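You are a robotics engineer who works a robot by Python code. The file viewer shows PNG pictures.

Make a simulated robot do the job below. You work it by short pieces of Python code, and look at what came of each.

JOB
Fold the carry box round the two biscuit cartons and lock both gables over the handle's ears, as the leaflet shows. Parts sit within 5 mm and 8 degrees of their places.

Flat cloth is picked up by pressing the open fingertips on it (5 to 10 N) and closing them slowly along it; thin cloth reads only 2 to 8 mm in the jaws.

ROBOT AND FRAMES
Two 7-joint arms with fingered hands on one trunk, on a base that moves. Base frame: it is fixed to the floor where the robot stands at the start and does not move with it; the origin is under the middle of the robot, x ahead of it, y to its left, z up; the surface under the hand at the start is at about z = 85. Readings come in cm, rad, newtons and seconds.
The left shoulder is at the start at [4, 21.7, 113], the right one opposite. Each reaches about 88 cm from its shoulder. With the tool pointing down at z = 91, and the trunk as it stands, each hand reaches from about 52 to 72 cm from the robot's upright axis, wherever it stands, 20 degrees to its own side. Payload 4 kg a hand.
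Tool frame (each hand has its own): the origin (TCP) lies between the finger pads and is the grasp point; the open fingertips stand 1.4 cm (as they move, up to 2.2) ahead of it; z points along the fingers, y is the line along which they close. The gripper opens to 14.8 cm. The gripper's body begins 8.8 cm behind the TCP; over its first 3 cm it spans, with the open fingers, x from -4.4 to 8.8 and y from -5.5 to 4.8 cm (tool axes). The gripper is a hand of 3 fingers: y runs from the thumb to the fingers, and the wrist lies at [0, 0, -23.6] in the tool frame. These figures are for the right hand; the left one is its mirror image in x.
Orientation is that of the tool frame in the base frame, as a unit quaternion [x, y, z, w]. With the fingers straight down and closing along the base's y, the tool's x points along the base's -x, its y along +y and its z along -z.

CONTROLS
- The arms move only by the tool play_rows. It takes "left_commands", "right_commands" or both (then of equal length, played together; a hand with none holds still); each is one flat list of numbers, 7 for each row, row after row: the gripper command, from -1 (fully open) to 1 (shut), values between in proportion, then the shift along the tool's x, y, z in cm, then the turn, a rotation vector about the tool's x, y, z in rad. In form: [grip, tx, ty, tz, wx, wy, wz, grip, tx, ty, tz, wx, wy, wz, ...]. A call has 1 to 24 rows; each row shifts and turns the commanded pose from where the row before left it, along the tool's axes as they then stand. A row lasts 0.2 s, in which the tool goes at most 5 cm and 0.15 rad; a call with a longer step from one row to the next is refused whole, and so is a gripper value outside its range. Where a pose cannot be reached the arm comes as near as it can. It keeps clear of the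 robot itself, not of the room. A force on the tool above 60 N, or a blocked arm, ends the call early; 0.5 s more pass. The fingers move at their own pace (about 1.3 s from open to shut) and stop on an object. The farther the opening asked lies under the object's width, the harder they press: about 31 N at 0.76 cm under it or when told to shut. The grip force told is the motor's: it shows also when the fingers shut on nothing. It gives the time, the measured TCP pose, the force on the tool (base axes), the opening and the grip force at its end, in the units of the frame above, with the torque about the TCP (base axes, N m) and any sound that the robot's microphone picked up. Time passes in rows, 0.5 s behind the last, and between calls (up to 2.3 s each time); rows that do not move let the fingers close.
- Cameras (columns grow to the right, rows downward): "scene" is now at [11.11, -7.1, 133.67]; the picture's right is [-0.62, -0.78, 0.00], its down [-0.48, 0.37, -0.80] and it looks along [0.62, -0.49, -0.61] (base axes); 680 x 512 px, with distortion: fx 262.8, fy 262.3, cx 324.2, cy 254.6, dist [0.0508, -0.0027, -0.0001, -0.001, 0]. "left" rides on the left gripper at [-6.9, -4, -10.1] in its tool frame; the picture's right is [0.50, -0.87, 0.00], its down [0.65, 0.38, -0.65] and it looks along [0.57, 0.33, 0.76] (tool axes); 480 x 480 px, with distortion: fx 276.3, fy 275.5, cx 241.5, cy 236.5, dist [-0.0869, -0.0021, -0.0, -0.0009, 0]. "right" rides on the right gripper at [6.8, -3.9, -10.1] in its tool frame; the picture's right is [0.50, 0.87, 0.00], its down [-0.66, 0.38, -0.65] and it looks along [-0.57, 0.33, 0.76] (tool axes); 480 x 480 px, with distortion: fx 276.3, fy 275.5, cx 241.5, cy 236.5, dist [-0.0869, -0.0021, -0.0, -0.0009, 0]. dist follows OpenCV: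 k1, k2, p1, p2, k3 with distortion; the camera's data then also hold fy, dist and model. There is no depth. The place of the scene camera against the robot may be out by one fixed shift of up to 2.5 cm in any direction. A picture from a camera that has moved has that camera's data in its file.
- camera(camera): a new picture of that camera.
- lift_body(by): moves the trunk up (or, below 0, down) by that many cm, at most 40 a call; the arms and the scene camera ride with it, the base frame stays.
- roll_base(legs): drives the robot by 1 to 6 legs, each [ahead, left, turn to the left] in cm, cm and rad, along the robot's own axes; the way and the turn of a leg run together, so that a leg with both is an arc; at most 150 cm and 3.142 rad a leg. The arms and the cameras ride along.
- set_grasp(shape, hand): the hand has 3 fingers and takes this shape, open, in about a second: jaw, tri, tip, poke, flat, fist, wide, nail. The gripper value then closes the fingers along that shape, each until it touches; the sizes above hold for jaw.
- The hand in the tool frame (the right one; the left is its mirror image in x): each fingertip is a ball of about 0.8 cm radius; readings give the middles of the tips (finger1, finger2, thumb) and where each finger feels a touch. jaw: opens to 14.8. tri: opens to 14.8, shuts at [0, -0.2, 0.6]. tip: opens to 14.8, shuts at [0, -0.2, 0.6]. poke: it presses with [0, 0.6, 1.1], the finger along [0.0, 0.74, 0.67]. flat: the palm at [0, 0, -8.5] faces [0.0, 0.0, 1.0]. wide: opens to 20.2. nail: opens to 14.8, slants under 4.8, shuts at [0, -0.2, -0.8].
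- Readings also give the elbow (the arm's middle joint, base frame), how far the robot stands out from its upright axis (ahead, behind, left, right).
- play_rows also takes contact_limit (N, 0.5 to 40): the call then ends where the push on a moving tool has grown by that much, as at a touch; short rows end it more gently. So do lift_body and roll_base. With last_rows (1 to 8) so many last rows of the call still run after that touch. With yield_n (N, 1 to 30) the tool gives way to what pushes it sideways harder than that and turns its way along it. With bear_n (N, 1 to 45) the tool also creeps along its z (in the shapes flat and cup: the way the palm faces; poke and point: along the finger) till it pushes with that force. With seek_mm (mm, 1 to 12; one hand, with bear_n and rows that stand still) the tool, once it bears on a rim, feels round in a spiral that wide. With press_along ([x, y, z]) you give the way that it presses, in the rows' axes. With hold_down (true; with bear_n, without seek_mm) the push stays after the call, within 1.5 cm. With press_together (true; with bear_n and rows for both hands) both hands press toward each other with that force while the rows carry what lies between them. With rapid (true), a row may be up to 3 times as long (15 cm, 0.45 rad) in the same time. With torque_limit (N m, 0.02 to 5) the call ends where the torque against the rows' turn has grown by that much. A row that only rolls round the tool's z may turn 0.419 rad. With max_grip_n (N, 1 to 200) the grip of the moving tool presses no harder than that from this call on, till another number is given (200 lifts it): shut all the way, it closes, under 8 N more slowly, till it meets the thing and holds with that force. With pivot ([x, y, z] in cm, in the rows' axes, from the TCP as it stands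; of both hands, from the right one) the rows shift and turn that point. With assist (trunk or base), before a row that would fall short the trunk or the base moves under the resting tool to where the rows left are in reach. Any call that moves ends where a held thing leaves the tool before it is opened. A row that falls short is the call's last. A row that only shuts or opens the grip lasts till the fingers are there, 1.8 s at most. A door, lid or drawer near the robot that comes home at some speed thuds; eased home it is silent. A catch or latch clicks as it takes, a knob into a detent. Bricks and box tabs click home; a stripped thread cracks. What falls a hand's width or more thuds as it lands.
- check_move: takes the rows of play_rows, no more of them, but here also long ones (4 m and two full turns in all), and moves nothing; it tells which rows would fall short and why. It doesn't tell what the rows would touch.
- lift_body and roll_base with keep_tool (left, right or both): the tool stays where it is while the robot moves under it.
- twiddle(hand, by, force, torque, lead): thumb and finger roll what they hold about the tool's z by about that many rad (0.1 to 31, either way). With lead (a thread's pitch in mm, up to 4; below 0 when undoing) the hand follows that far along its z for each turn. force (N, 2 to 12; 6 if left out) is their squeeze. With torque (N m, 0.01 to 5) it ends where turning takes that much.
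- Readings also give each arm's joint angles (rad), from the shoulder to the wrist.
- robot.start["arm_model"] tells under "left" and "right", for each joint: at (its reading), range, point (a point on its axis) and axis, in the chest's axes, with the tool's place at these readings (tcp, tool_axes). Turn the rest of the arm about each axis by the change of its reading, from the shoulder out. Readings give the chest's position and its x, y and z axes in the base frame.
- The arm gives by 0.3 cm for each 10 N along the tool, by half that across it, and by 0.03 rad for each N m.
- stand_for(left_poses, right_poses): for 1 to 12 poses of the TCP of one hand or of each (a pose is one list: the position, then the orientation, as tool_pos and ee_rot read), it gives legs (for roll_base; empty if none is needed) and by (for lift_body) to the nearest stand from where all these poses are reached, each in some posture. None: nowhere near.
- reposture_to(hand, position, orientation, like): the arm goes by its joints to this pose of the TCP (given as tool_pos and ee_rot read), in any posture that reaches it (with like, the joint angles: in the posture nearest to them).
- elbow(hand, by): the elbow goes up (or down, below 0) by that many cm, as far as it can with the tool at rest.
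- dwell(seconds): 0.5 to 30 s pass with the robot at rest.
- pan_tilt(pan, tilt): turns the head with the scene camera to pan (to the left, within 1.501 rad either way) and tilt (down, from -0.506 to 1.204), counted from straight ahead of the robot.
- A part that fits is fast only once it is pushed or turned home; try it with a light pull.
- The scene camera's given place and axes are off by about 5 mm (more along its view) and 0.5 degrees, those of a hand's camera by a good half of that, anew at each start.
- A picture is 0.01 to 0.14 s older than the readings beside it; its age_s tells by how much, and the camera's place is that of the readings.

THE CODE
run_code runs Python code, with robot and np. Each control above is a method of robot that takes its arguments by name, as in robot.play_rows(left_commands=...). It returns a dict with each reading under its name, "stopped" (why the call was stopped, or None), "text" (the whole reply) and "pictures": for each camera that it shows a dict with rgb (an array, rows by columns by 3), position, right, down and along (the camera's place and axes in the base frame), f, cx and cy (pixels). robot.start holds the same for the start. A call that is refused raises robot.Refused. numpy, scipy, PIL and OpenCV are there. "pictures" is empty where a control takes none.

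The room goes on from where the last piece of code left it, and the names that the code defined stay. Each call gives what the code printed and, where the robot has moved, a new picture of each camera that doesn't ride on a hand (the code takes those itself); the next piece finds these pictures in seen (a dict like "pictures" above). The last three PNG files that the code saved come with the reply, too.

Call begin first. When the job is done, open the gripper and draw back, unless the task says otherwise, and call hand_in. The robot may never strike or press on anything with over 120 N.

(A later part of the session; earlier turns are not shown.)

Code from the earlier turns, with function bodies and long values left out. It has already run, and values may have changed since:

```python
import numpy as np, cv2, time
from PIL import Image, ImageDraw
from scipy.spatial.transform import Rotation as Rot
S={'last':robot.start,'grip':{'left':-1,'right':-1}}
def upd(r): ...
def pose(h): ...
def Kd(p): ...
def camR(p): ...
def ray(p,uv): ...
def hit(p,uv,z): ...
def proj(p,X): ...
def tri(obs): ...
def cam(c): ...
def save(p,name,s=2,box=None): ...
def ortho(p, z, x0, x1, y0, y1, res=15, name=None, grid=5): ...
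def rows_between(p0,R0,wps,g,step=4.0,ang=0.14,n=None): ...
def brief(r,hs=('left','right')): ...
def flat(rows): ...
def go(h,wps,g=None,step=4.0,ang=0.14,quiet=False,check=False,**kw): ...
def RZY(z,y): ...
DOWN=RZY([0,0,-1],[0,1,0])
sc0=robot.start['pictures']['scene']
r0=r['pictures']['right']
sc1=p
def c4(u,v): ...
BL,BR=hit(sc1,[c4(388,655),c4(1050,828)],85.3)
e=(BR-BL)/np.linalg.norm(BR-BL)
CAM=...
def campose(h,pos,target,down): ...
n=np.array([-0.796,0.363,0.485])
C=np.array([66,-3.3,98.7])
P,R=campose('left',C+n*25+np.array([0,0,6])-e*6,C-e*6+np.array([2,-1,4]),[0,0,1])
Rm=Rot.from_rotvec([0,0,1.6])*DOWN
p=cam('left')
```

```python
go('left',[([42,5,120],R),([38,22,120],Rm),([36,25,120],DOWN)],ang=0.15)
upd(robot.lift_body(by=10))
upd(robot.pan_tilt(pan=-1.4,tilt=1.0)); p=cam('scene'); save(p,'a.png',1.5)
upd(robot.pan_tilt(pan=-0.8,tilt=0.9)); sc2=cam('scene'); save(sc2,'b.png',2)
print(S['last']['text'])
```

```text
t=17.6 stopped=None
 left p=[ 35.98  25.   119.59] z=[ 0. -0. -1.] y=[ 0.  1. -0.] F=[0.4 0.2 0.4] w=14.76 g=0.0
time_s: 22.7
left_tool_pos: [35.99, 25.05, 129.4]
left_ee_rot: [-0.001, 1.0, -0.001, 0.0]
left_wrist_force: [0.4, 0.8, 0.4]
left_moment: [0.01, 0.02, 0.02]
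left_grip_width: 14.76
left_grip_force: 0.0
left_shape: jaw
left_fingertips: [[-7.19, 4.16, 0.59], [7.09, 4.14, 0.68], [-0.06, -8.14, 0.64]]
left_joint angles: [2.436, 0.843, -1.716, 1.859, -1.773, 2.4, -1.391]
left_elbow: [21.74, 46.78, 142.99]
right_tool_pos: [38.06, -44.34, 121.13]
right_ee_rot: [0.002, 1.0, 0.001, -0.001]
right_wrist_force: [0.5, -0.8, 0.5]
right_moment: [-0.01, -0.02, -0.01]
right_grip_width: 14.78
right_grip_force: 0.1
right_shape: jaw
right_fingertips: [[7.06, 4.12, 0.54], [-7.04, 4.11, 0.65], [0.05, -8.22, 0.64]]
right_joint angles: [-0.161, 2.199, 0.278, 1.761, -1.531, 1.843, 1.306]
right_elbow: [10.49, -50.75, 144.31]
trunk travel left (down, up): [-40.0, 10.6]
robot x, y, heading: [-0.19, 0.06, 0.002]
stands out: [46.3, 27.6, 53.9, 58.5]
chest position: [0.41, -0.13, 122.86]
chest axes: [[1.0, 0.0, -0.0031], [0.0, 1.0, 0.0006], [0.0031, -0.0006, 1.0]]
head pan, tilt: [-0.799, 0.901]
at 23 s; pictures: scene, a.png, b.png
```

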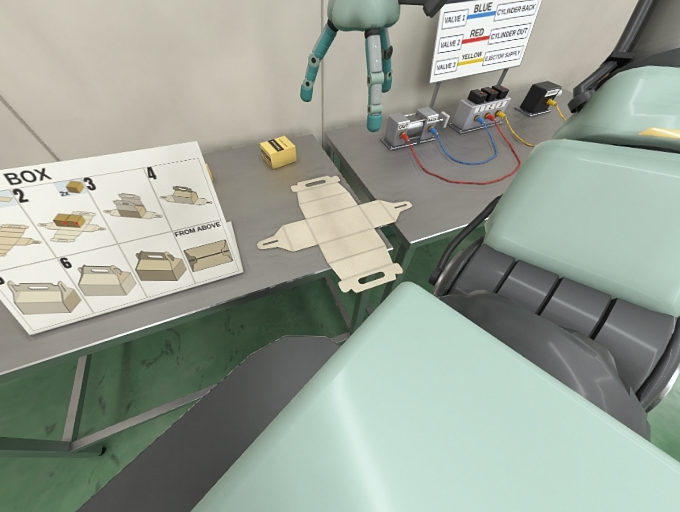

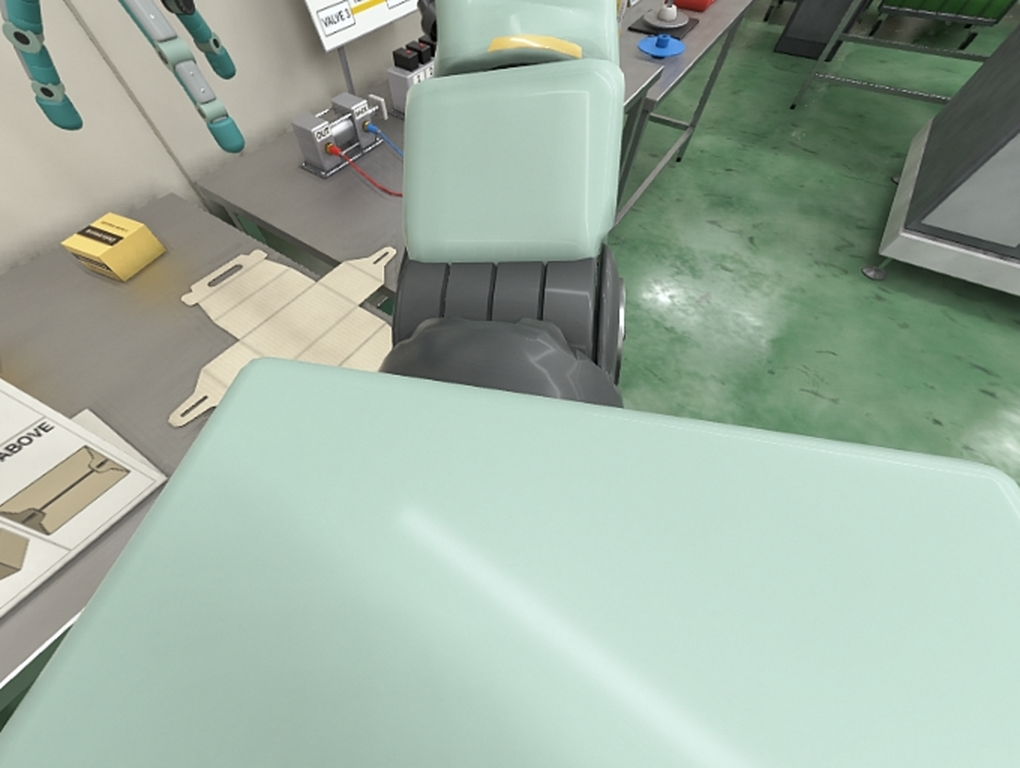

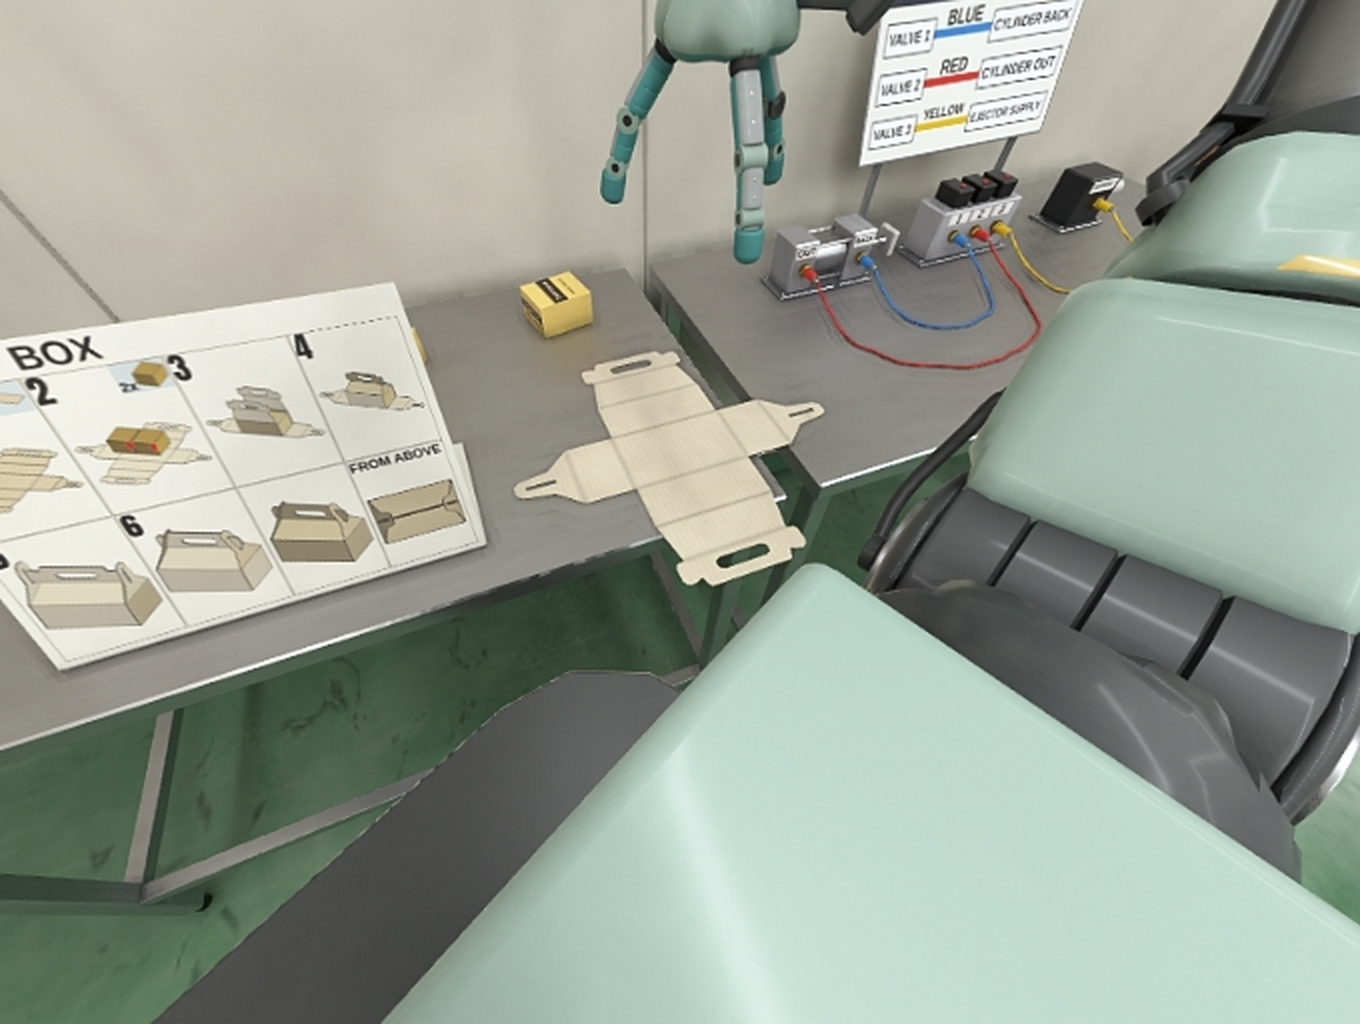

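```python
r=upd(robot.roll_base(legs=[[0,0,-0.428],[0,-26.9,0],[11.9,0,0]]))
print(r['robot x, y, heading'], r['stopped'])
upd(robot.pan_tilt(pan=0,tilt=0.75))
# work frame W: origin at the blank's middle on the table, x into the table, y left
TH=-0.428; O=np.array([45.,-50.,85.]); RW=Rot.from_rotvec([0,0,TH])
def toW(p): return RW.inv().apply(np.array(p,float)-O)
def toB(p): return RW.apply(np.array(p,float))+O
def camW(p):
    q=dict(p); q['position']=toW(p['position'])
    for k in('right','down','along'): q[k]=RW.inv().apply(np.array(p[k],float))
    return q
def cam(c): return camW(robot.camera(camera=c)['pictures'][c])
def pose(h):
    r=S['last']; return toW(r[h+'_tool_pos']), RW.inv()*Rot.from_quat(r[h+'_ee_rot'])
def tips(h):
    p,R=pose(h); return p+R.apply(np.array(S['last'][h+'_fingertips']))
def force(h): return RW.inv().apply(np.array(S['last'][h+'_wrist_force'],float))
def brief(r,hs=('left','right')):
    s='t=%.1f stopped=%s'%(r['time_s'],r['stopped'])
    for h in hs:
        p,R=pose(h);R=R.as_matrix()
        s+='\n %s p=%s z=%s y=%s F=%s w=%.2f g=%.1f'%(h,p,R[:,2],R[:,1],force(h),r[h+'_grip_width'],r[h+'_grip_force'])
    for k in r:
        if k not in robot.start and 'joints allow' not in k and k!='pictures': s+='\n  %s: %s'%(k,r[k])
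    print(s)
brief(S['last'])
sc3=cam('scene'); save(sc3,'a.png',2)
ortho(sc3,0,-28,58,-35,45,12,'o.png')
print(sc3['position'])
```

```text
[-0.39, -28.78, -0.434] None
t=29.2 stopped=None
 left p=[-13.98  25.15  44.63] z=[ 0.   -0.01 -1.  ] y=[ 0.01  1.   -0.01] F=[-0.52 -0.79  0.6 ] w=14.76 g=0.1
 right p=[-12.35 -44.24  36.13] z=[ 0.  0. -1.] y=[0.01 1.   0.  ] F=[-0.43 -0.75  0.  ] w=14.78 g=0.1
[-37.32   0.22  57.58]
at 29 s; pictures: scene, a.png, o.png
```

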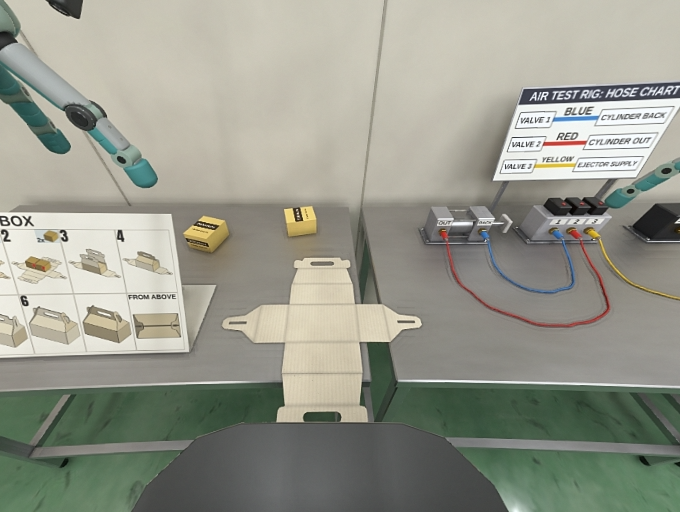

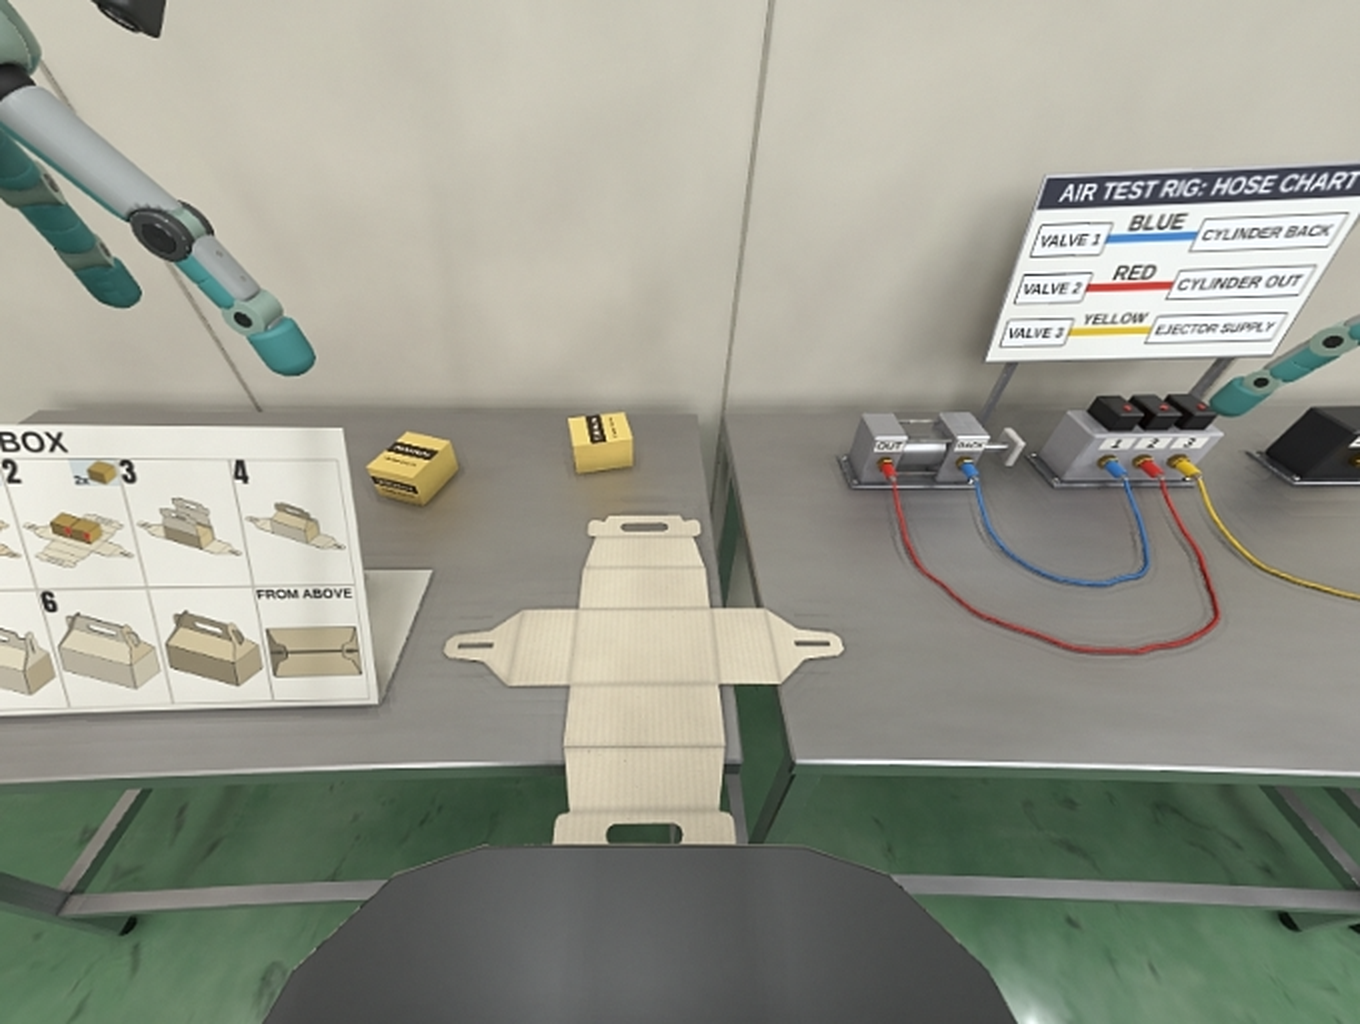

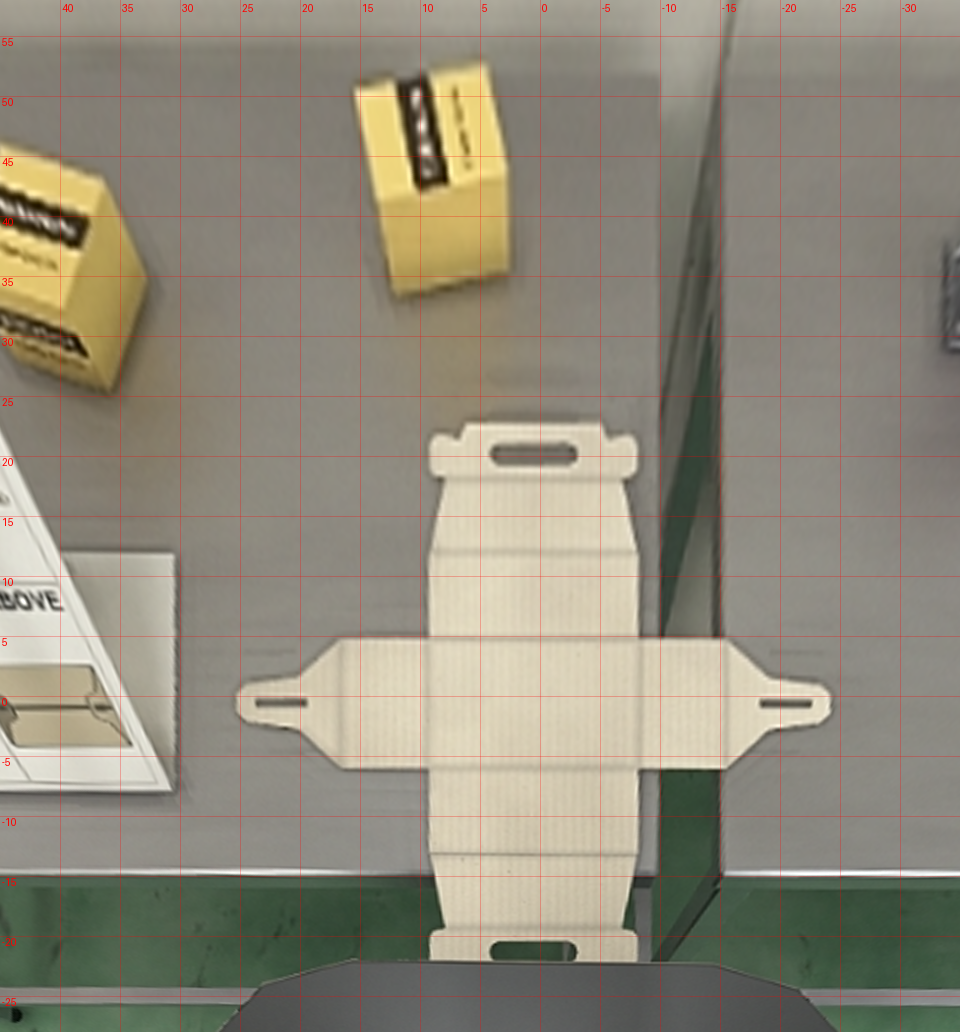

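```python
P,R=campose('right',np.array([-8,-3,36.]),[0,0,0],[1,0.3,0])
print(P,R.as_matrix())
go('right',[([-5,-25,34],DOWN),(P,R)],check=True)
```

```text
[-5.83 -2.16 23.43] [[-0.88  0.17 -0.44]
 [ 0.25  0.96 -0.12]
 [ 0.41 -0.22 -0.89]]
right hand would fall short: row 9, 10, 11, 12, 13 (row 9: joint 1, 2 at its end (1 is at the shoulder); short by 1.9 cm and 0.035 rad; another posture of the arm reaches the last pose; with assist the robot looks for a place from which the rows are in reach)
right fingertips at the last pose, as now bent (base frame): [[35.7, -41.9, 109.9], [45.6, -50.4, 104.2], [33.8, -56.0, 109.7]]
at 29 s; pictures: scene
```

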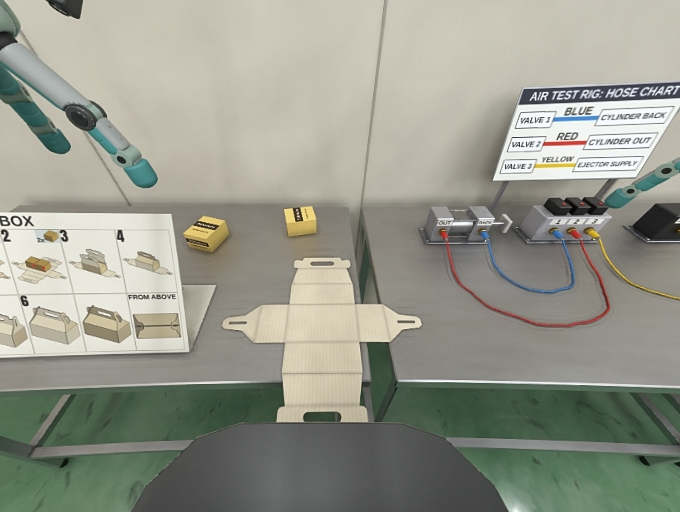

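```python
from scipy.optimize import least_squares
AM=robot.start['arm_model']
def rodr(a,t):
    K=np.array([[0,-a[2],a[1]],[a[2],0,-a[0]],[-a[1],a[0],0]]); return np.eye(3)+np.sin(t)*K+(1-np.cos(t))*K@K
AMn={h:dict(at=np.array(m['at']),rg=np.array(m['range']),pt=np.array(m['point']),ax=np.array(m['axis'])/np.linalg.norm(m['axis'],axis=1)[:,None],tcp=np.array(m['tcp']),ta=np.array(m['tool_axes'])) for h,m in AM.items()}
def chest(dz=0,dx=0,dy=0):
    r=S['last']; return toW(r['chest position'])+[dx,dy,dz], RW.inv().as_matrix()@np.array(r['chest axes']).T
def fk(h,q,ch=None):
    m=AMn[h]; R=np.eye(3); t=np.zeros(3); pts=[]
    for i in range(7):
        pts.append(R@m['pt'][i]+t)
        Ri=rodr(m['ax'][i],q[i]-m['at'][i]); ti=m['pt'][i]-Ri@m['pt'][i]
        t=R@ti+t; R=R@Ri
    cp,cR=ch or chest()
    return cp+cR@(R@m['tcp']+t), cR@R@m['ta'].T, cp+np.array(pts)@cR.T
for h in('left','right'):
    p_,R_,pts=fk(h,S['last'][h+'_joint angles']); print(p_,pose(h)[0],np.abs(R_-pose(h)[1].as_matrix()).max()); print(pts)
def ik(h,p,R,q0,ch=None,w=0.3):
    m=AMn[h]; Rm=R.as_matrix(); ch=ch or chest(); q0=np.clip(q0,m['rg'][:,0]+0.03,m['rg'][:,1]-0.03)
    def f(q):
        a,b,_=fk(h,q,ch); return np.r_[a-p,15*(b-Rm).ravel(),w*(q-q0)]
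    s=least_squares(f,q0,bounds=(m['rg'][:,0]+0.02,m['rg'][:,1]-0.02),max_nfev=60)
    return s.x,np.linalg.norm(s.fun[:12])
def iks(h,p,R,n=16,ch=None):
    m=AMn[h]; rng=np.random.default_rng(0)
    for i in range(n):
        q,e_=ik(h,np.array(p,float),R,rng.uniform(m['rg'][:,0],m['rg'][:,1]),ch,w=0.05)
        if e_<0.3: print(q,'elbow',fk(h,q,ch)[2][3],'margin %.2f'%np.min(np.minimum(q-m['rg'][:,0],m['rg'][:,1]-q)))
iks('right',P,R,24)
```

```text
[-14.43  25.37  44.67] [-13.98  25.15  44.63] 0.0031269762081377332
[[-46.06  15.2   37.95]
 [-46.01  22.22  37.94]
 [-41.24  30.39  43.47]
 [-28.36  47.47  57.78]
 [-22.76  41.52  62.39]
 [-14.58  25.53  68.24]
 [-14.54  25.49  62.74]]
[-12.81 -44.01  36.36] [-12.35 -44.24  36.13] 0.002753194907744306
[[-46.27 -14.08  38.  ]
 [-46.31 -21.09  38.01]
 [-45.34 -29.96  44.39]
 [-40.13 -50.17  59.45]
 [-30.86 -49.76  60.8 ]
 [-12.88 -44.01  59.93]
 [-12.87 -44.01  54.43]]
[ 2.17 -0.13 -2.55  1.26 -0.83  1.77  1.9 ] elbow [-15.22 -14.87  56.41] margin 0.02
[ 2.01  0.03 -2.16  1.26 -1.27  1.95  2.08] elbow [-12.51 -20.    52.14] margin 0.40
[ 2.17 -0.13 -2.55  1.26 -0.83  1.77  1.9 ] elbow [-15.23 -14.87  56.41] margin 0.02
at 29 s; pictures: none, as the robot has not moved
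```

```python
def repo(h,p,R,like=None):
    kw={} if like is None else dict(like=[float(x) for x in like])
    r=upd(robot.reposture_to(hand=h,position=[float(x) for x in toB(p)],orientation=[float(x) for x in (RW*R).as_quat()],**kw)); brief(r,(h,)); print(r[h+'_joint angles']); return r
iks('right',[-8,-28,36],DOWN,20)
q,e_=ik('right',np.array([-8,-28,36.]),DOWN,np.array([2.2,0.7,-1.8,1.6,-1.6,2.3,1.5])); print(q,e_)
repo('right',[-8,-28,36],DOWN,q)
go('right',[(P,R)],check=True)
```

```text
[ 2.7  -0.31  2.55  1.83 -2.22 -1.35 -1.91] elbow [-28.79 -11.79  68.83] margin 0.02
[ 2.63 -0.38  2.42  1.83 -2.08 -1.43 -1.99] elbow [-27.42  -9.42  67.18] margin 0.02
[-0.65  2.31  0.97  1.83 -1.59  1.9   1.77] elbow [-29.   -46.38  58.1 ] margin 0.25
[ 1.83  0.88 -1.21  1.83 -2.5   2.84  1.35] elbow [-22.25 -47.65  45.73] margin 0.02
[-0.4   2.53  0.5   1.83  2.84 -1.53 -0.55] elbow [-32.05 -41.06  65.23] margin 0.02
[-0.39  2.55  0.47  1.83 -1.16  1.51  1.68] elbow [-32.22 -40.52  65.7 ] margin 0.02
[ 2.55  0.79 -2.28  1.83 -1.51  1.81  1.77] elbow [-29.75 -45.55  59.72] margin 0.28
[-0.58  2.36  0.84  1.83 -1.5   1.81  1.77] elbow [-29.84 -45.43  59.9 ] margin 0.21
[ 2.63 -0.38  2.42  1.83  0.24  1.43  0.33] elbow [-27.42  -9.42  67.18] margin 0.02
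[ 2.17  0.91 -1.71  1.83  2.84 -2.27  0.19] elbow [-25.8  -48.12  51.88] margin 0.02
[-0.43  2.49  0.55  1.83  2.82 -1.57 -0.5 ] elbow [-31.73 -41.96  64.37] margin 0.04
[ 2.7   0.67 -2.55  1.83 -1.29  1.61  1.73] elbow [-31.46 -42.6   63.72] margin 0.02
[ 2.25  0.9  -1.82  1.83 -1.85  2.17  1.73] 0.003637765686341651
t=35.4 stopped=None
 right p=[ -8.04 -28.09  35.99] z=[-0.  0. -1.] y=[-0.  1.  0.] F=[-0.23 -0.22 -0.2 ] w=14.78 g=0.0
[2.239, 0.902, -1.78, 1.847, -1.869, 2.204, 1.731]
every row is in reach
right fingertips at the last pose, as now bent (base frame): [[35.9, -42.0, 109.8], [45.8, -50.4, 104.1], [34.0, -56.0, 109.6]]
at 35 s; pictures: scene
```

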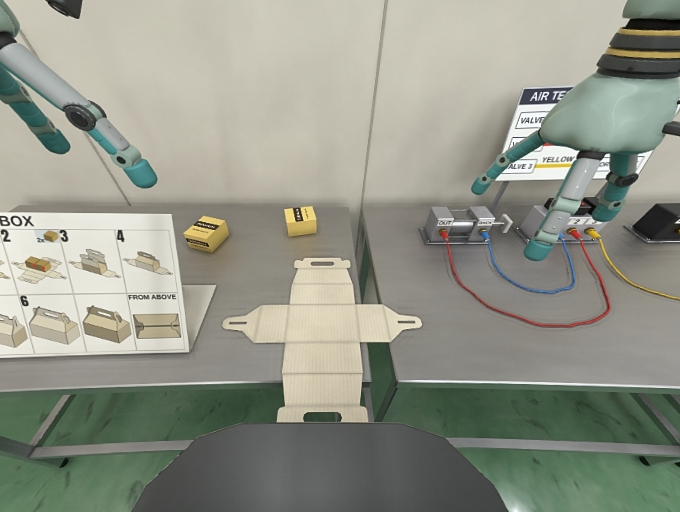

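```python
go('right',[(P,R)]); ra=cam('right'); save(ra,'a.png',2)
ortho(ra,0.2,-26,26,-26,26,24,'o.png')
go('right',[(P+[14,8,-4],R)]); rb=cam('right')
ortho(rb,0.2,-12,46,-20,30,24,'o2.png')
```

```text
t=37.6 stopped=None
 right p=[-5.69 -1.83 23.2 ] z=[-0.44 -0.12 -0.89] y=[ 0.17  0.96 -0.22] F=[0.11 0.49 0.3 ] w=14.78 g=0.1
t=39.0 stopped=None
 right p=[ 2.59  2.66 21.1 ] z=[-0.45 -0.12 -0.89] y=[ 0.17  0.96 -0.21] F=[ 0.25 -0.55  1.  ] w=14.78 g=0.1
  right hand out of reach, approached as far as the arm can: row 3 (row 3: the arm is stretched; short by 0.4 cm and 0.0 rad)
at 39 s; pictures: scene, a.png, o.png, o2.png
```

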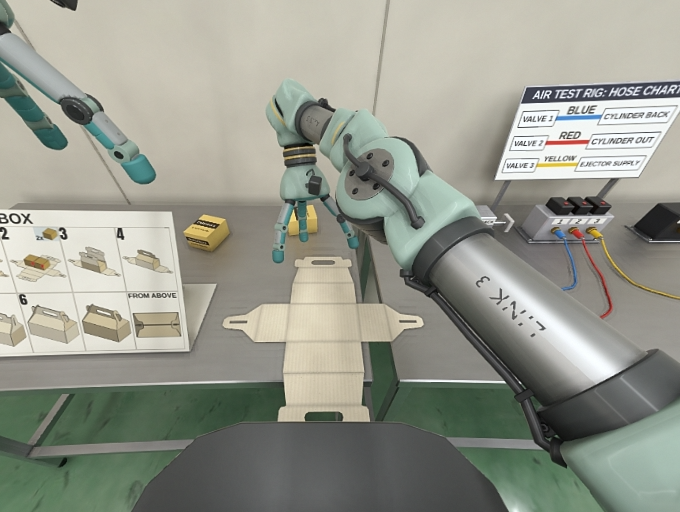

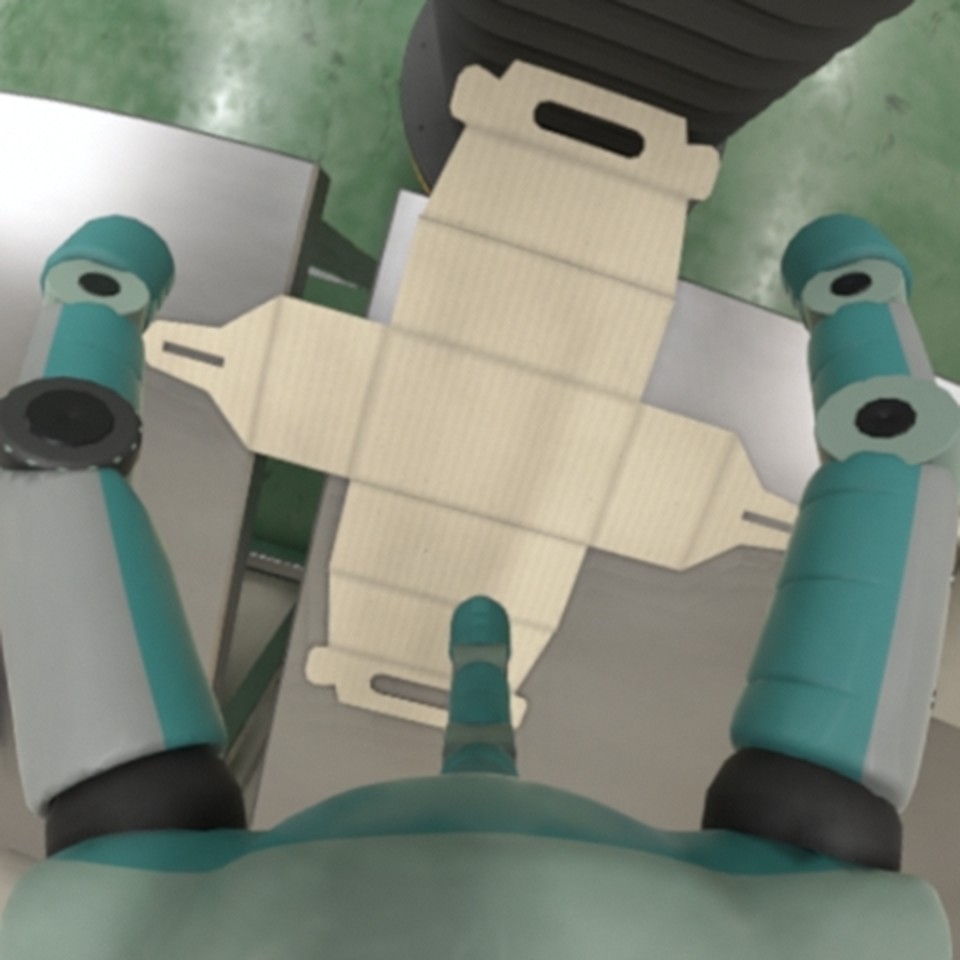

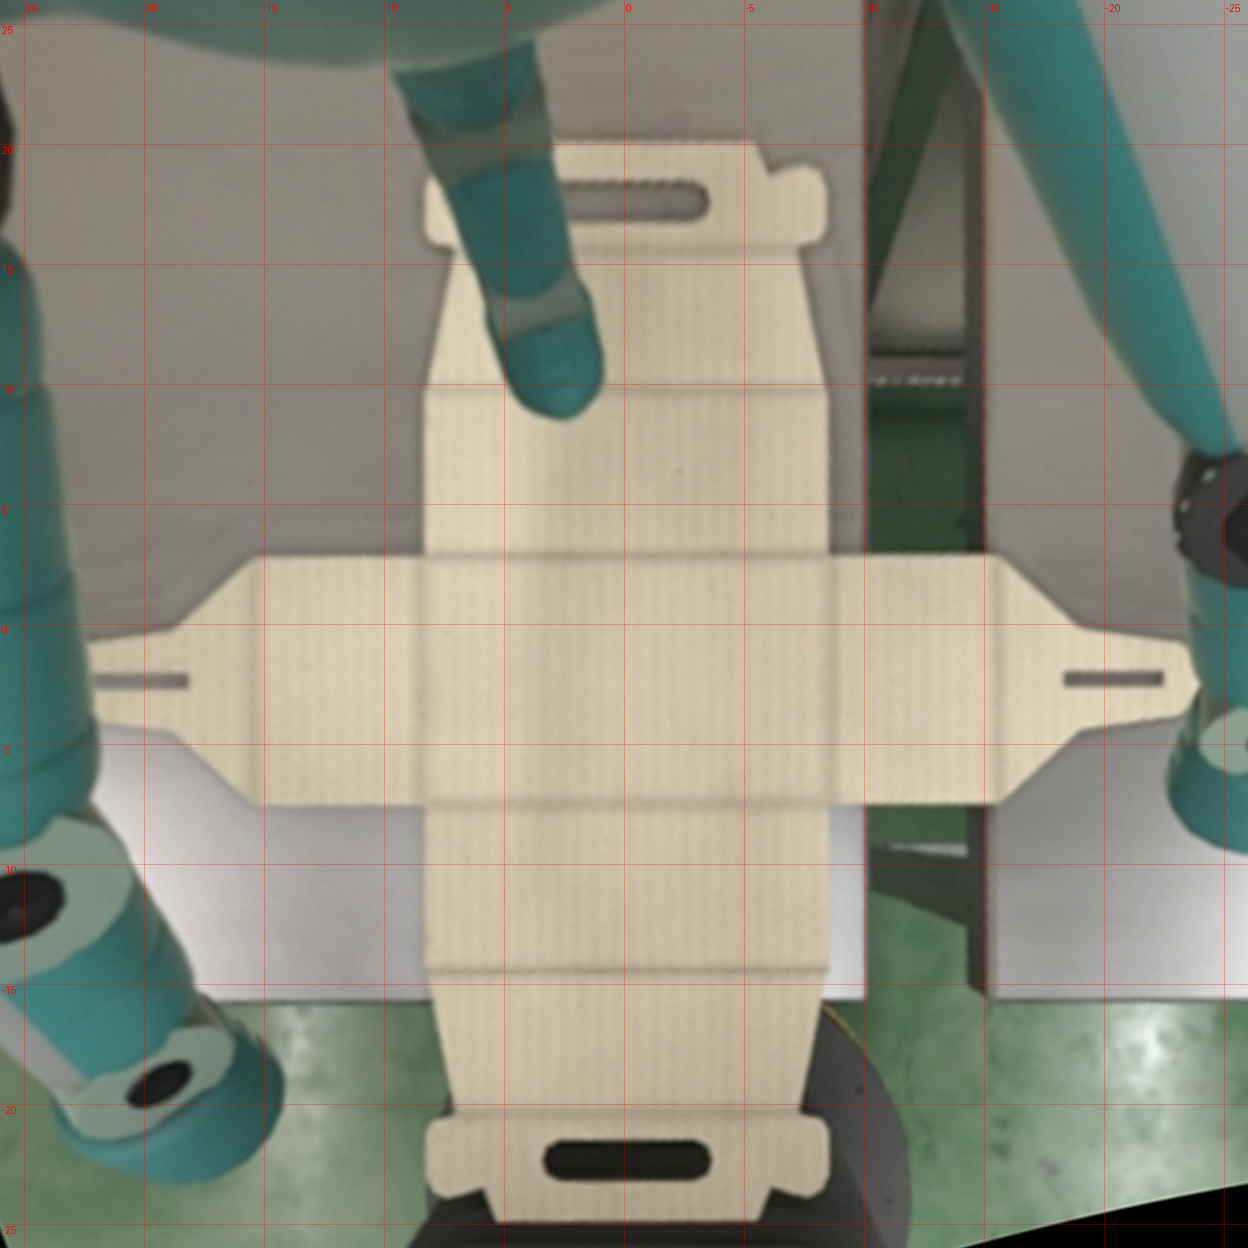

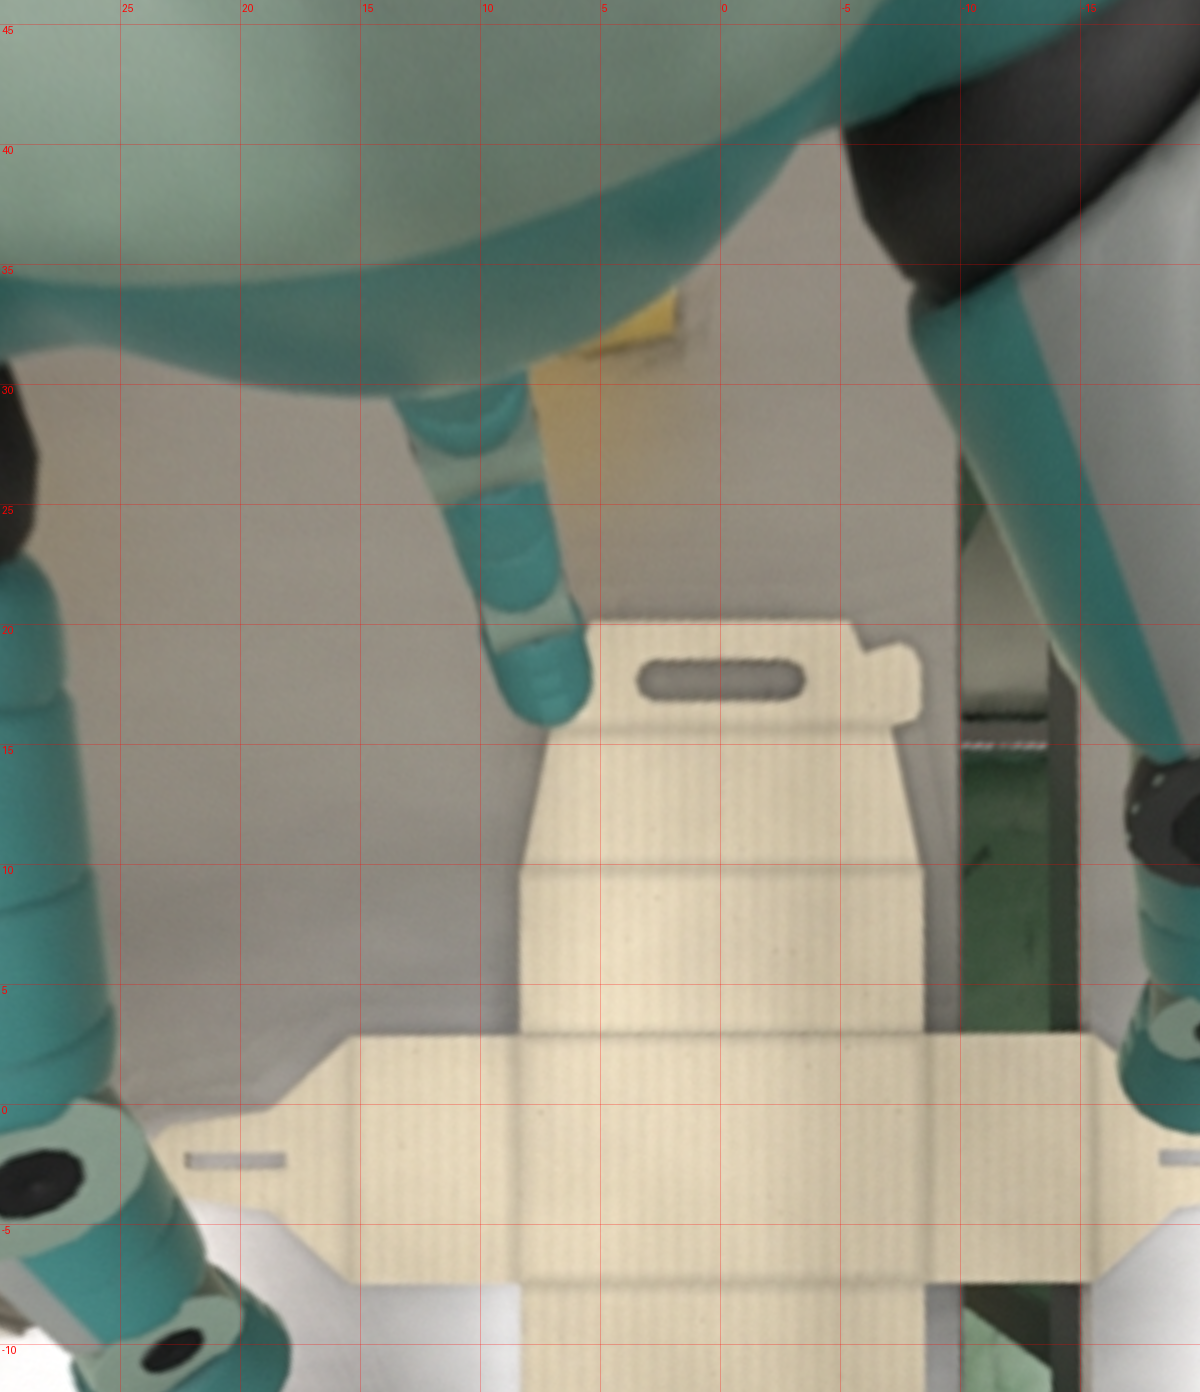

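```python
def o3(u,v): return [58-v/12,45-u/12,0]
# blank points seen in the ortho of sc3 and their true places (hand camera)
pts_s=[o3(429,638),o3(639,639),o3(429,768),o3(639,769),o3(341,638),o3(727,639),o3(341,768),o3(727,769),o3(465,423),o3(602,423),o3(429,855),o3(639,855),o3(722,875),o3(255,703),o3(812,704)]
cx_,cy_=-2.3,-0.08
pts_t=[[2.87,8.33],[2.9,-8.5],[-7.48,8.33],[-7.46,-8.5],[2.85,15.45],[2.9,-15.6],[-7.5,15.45],[-7.45,-15.6],[20.1,5.3],[20.13,-5.45],[-14.4,8.33],[-14.4,-8.5],[-15.62,-15.15],[-2.35,22.3],[-2.27,-22.45]]
uv=proj(sc3,pts_s); Xt=np.c_[pts_t,np.full(len(pts_t),0.15)]
def corr(p,x):
    q=dict(p); q['position']=p['position']+x[:3]; Rr=Rot.from_rotvec(x[3:6])
    for k in('right','down','along'): q[k]=Rr.apply(p[k])
    return q
s=least_squares(lambda x:np.r_[(proj(corr(sc3,x),Xt)-uv).ravel(),x[3:]/0.02],np.zeros(6)); print(s.x[:3],s.x[3:]*57.3,np.abs(s.fun).max())
SCX=s.x
def scene(): return corr(cam('scene'),SCX)
sc3c=corr(sc3,SCX)
save(sc3,'a.png',10,(175,195,335,265))
```

```text
[ 0.15 -0.27 -1.82] [-0.34  0.38  0.08] 1.4966360625302855
at 39 s; pictures: a.png
```

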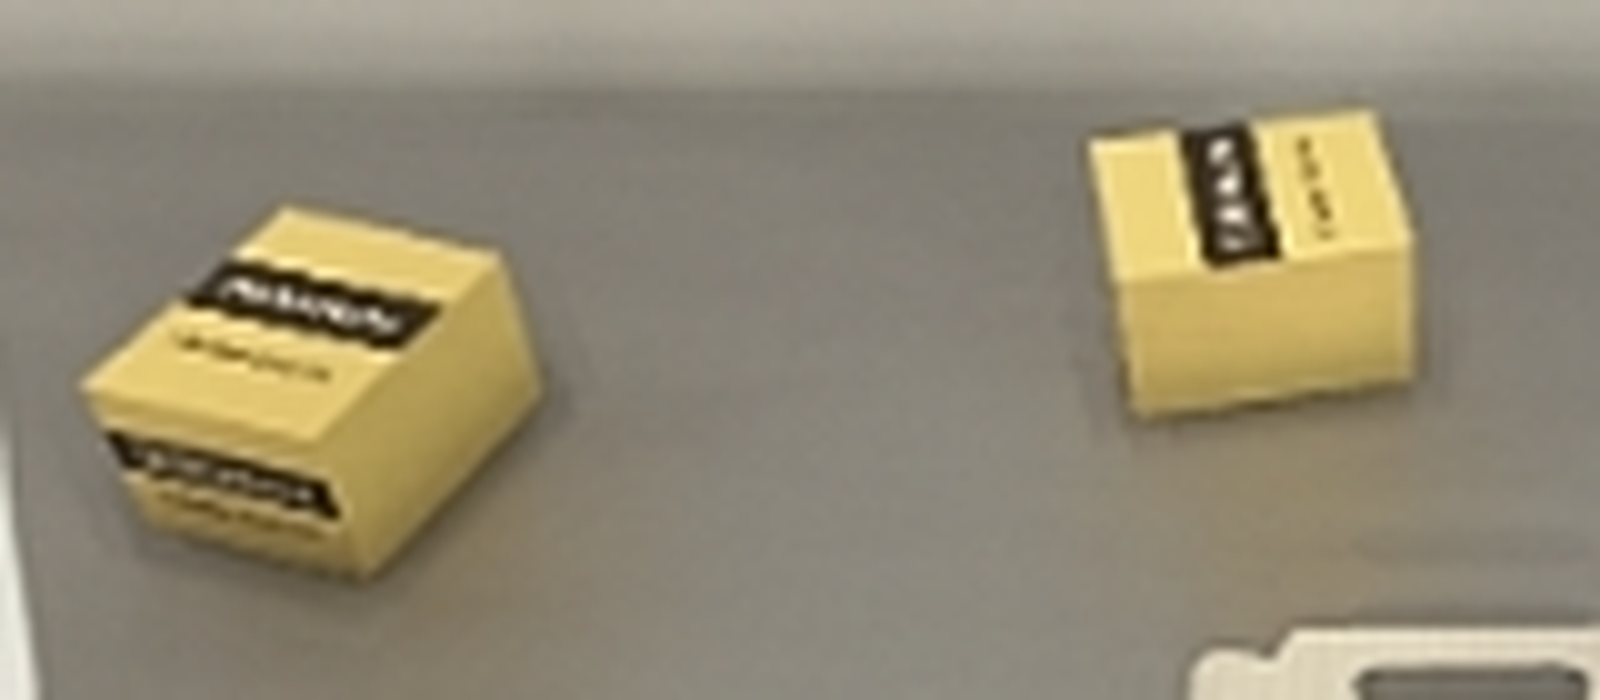

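```python
def cz(u,v,box,s): return [box[0]+(u+0.5)/s-0.5,box[1]+(v+0.5)/s-0.5]
def cart(c,yaw,d,sg):
    sg=np.array(sg,float); loc=np.c_[sg[:,0]*d[0]/2,sg[:,1]*d[1]/2,sg[:,2]*d[2]]
    return Rot.from_rotvec([0,0,yaw]).apply(loc)+[c[0],c[1],c[2] if len(c)>2 else 0]
B=(175,195)
uvA=[cz(*u,B,10) for u in[(1088,138),(1374,110),(1415,238),(1118,280),(1136,414),(1413,378)]]
sgA=[(1,1,1),(1,-1,1),(-1,-1,1),(-1,1,1),(-1,1,0),(-1,-1,0)]
uvB=[cz(*u,B,10) for u in[(285,205),(498,250),(318,442),(78,386),(150,528),(368,578),(544,385)]]
sgB=[(1,1,1),(1,-1,1),(-1,-1,1),(-1,1,1),(-1,1,0),(-1,-1,0),(1,-1,0)]
def f(x):
    return np.r_[(proj(sc3c,cart(x[0:2],x[2],[x[7],x[6],x[8]],sgA))-uvA).ravel(),(proj(sc3c,cart(x[3:5],x[5],[x[6],x[7],x[8]],sgB))-uvB).ravel()]
s=least_squares(f,[35,6,0.2,28,39,-0.3,9.5,8,6]); print(s.x,np.abs(s.fun).max())
CA,CB,CD=s.x[:3],s.x[3:6],s.x[6:]
print(S['last']['robot x, y, heading'],chest()[0])
```

```text
[35.28  7.36  0.21 28.27 36.04 -0.3   9.67  7.83  5.6 ] 0.5485395733520022
[-0.4, -28.77, -0.434] [-49.57   0.71  37.57]
at 39 s; pictures: none, as the robot has not moved
```

```python
def chest_at(x,y,hd,z): return np.array([x+0.5*np.cos(hd),y+0.5*np.sin(hd),z]), Rot.from_rotvec([0,0,hd]).as_matrix()
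def Rz(a): return Rot.from_rotvec([0,0,a])
def Rgrasp(ydir_yaw,tilt):
    y=np.array([np.cos(ydir_yaw),np.sin(ydir_yaw),0]); z=np.array([0,0,-1.])*np.cos(tilt)+y*np.sin(tilt)
    return RZY(z,y)
ch=chest_at(-45,10,0.9,34)
q0=np.array(S['last']['right_joint angles'])
for nm,p_,R_ in[('A',[35.3,7.4,3.5],Rgrasp(0.21,0.15)),('Aup',[33,7.4,18],Rgrasp(0.21,0.15)),('B',[28.3,36,3.5],Rgrasp(np.pi/2-0.3,0.3)),('Bup',[27,33,18],Rgrasp(np.pi/2-0.3,0.3)),('pl',[-2.3,4,3.5],Rgrasp(np.pi/2,0.15)),('pl2',[-2.3,-4,3.5],Rgrasp(np.pi/2,0.3))]:
    q,e_=ik('right',np.array(p_),R_,np.array([1.6,0.9,-1.5,1.2,-1.6,2.0,1.5]),ch); print(nm,q,round(e_,2),fk('right',q,ch)[2][[1,3,5]].ravel())
print(AMn['right']['rg'].T)
```

```text
A [ 0.83  1.11 -0.55  1.08 -2.68  1.92  2.98] 0.04 [-25.7   -0.1   34.14   8.58  -8.48  24.25  31.91   6.67  26.82]
Aup [ 1.43  1.28 -1.11  1.23 -2.56  2.17  2.98] 0.03 [-25.7   -0.1   34.15   9.3  -10.97  33.71  29.59   6.67  41.32]
B [ 1.37  0.78 -1.45  0.93 -2.    1.4   2.51] 0.01 [-25.7   -0.1   34.15   9.92   6.88  29.04  26.25  29.35  26.02]
Bup [ 1.64  0.9  -1.47  1.15 -2.08  1.72  2.49] 0.01 [-25.7   -0.1   34.15  10.79   2.65  36.22  24.95  26.35  40.52]
pl [ 1.59  1.79 -1.95  2.49 -2.21  1.43  2.78] 2.0 [-25.7   -0.1   34.15  -0.44 -26.64  32.99   0.63   0.48  26.37]
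pl2 [ 1.81  2.31 -2.01  2.49 -2.17  1.52  2.23] 0.28 [-25.7   -0.1   34.15 -16.47 -34.95  27.51  -1.93 -11.15  25.93]
[[-1.15 -0.4  -2.57  0.03 -2.86 -2.86 -3.  ]
 [ 2.97  2.57  2.57  2.51  2.86  2.86  3.  ]]
at 39 s; pictures: none, as the robot has not moved
```

```python
def basepose():
    x,y,h=S['last']['robot x, y, heading']; p=toW([x,y,85]); return p[0],p[1],h-TH
def drive(x,y,hd,order='move_first',**kw):
    x0,y0,h0=basepose(); d=np.array([x-x0,y-y0,0])
    if order=='move_first':
        l=Rz(-h0).apply(d); legs=[[l[0],l[1],0],[0,0,hd-h0]]
    else:
        l=Rz(-hd).apply(d); legs=[[0,0,hd-h0],[l[0],l[1],0]]
    legs=[[float(a) for a in L] for L in legs if np.hypot(L[0],L[1])>0.3 or abs(L[2])>0.01]
    r=upd(robot.roll_base(legs=legs,**kw)); print('base',np.array(basepose()),r['stopped']); return r
go('right',[([-8,-32,38],DOWN)])
drive(-45,10,0.8)
upd(robot.pan_tilt(pan=-0.75,tilt=0.75))
brief(S['last'])
RA=Rgrasp(CA[2]+np.pi,0)
go('right',[([20,8,32],Rz(1.0)*DOWN),([33,7,20],RA)],check=True)
```

```text
t=42.6 stopped=None
 right p=[ -8.46 -32.32  38.27] z=[ 0. -0. -1.] y=[ 0.01  1.   -0.  ] F=[ 0.36  0.17 -1.2 ] w=14.78 g=0.0
base [-45.26   9.8    0.78] None
t=47.6 stopped=None
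 left p=[-37.26  52.92  44.5 ] z=[ 0.01 -0.   -1.  ] y=[-0.71  0.71 -0.  ] F=[-0.35 -0.93 -0.4 ] w=14.76 g=0.0
 right p=[ 7.78 16.37 38.17] z=[-0. -0. -1.] y=[-0.71  0.71 -0.  ] F=[ 0.26 -0.32 -0.5 ] w=14.78 g=0.0
every row is in reach
right fingertips at the last pose, as now bent (base frame): [[72.4, -63.1, 104.4], [75.5, -49.3, 104.4], [86.0, -58.8, 104.4]]
at 48 s; pictures: scene
```

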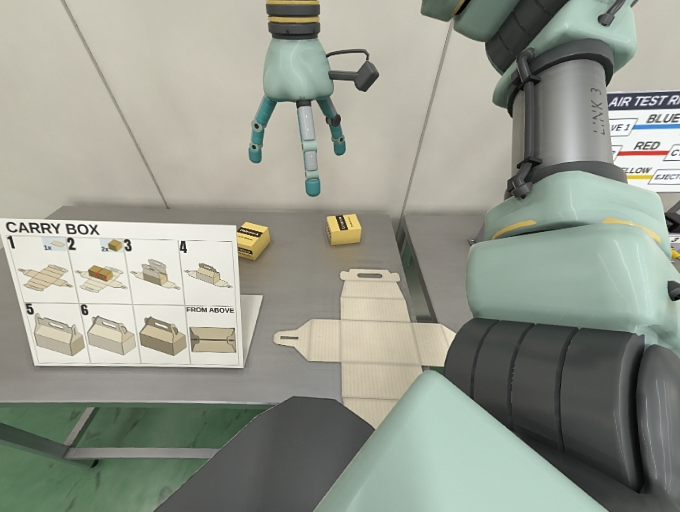

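```python
go('right',[([20,8,32],Rz(1.0)*DOWN),([34.5,7.2,15],RA)])
ALL=[(1,1,1),(1,-1,1),(-1,-1,1),(-1,1,1),(1,1,0),(1,-1,0),(-1,-1,0),(-1,1,0)]
EDG=[(0,1),(1,2),(2,3),(3,0),(4,5),(5,6),(6,7),(7,4),(0,4),(1,5),(2,6),(3,7)]
def overlay(p,name,segs,s=2,box=None,col=(255,0,0)):
    im=Image.fromarray(p['rgb']); box=box or (0,0,im.width,im.height); im=im.crop(box); im=im.resize((int(im.width*s),int(im.height*s)),Image.LANCZOS)
    D=ImageDraw.Draw(im)
    for a,b in segs:
        L=np.linspace(a,b,8)
        if ((L-p['position'])@p['along']).min()<1: continue
        uv=(proj(p,L)-box[:2]+0.5)*s-0.5; D.line([tuple(x) for x in uv],fill=col,width=1)
    im.save(name)
def cartsegs(c,yaw,d):
    X=cart(c,yaw,d,ALL); return [(X[i],X[j]) for i,j in EDG]
rA=cam('right'); overlay(rA,'a.png',cartsegs(CA[:2],CA[2],CD[[1,0,2]]),3)
```

```text
t=51.0 stopped=None
 right p=[34.56  7.64 14.92] z=[-0.  0. -1.] y=[-0.98 -0.2   0.  ] F=[ 0.31 -0.19  0.3 ] w=14.78 g=0.1
at 51 s; pictures: scene, a.png
```

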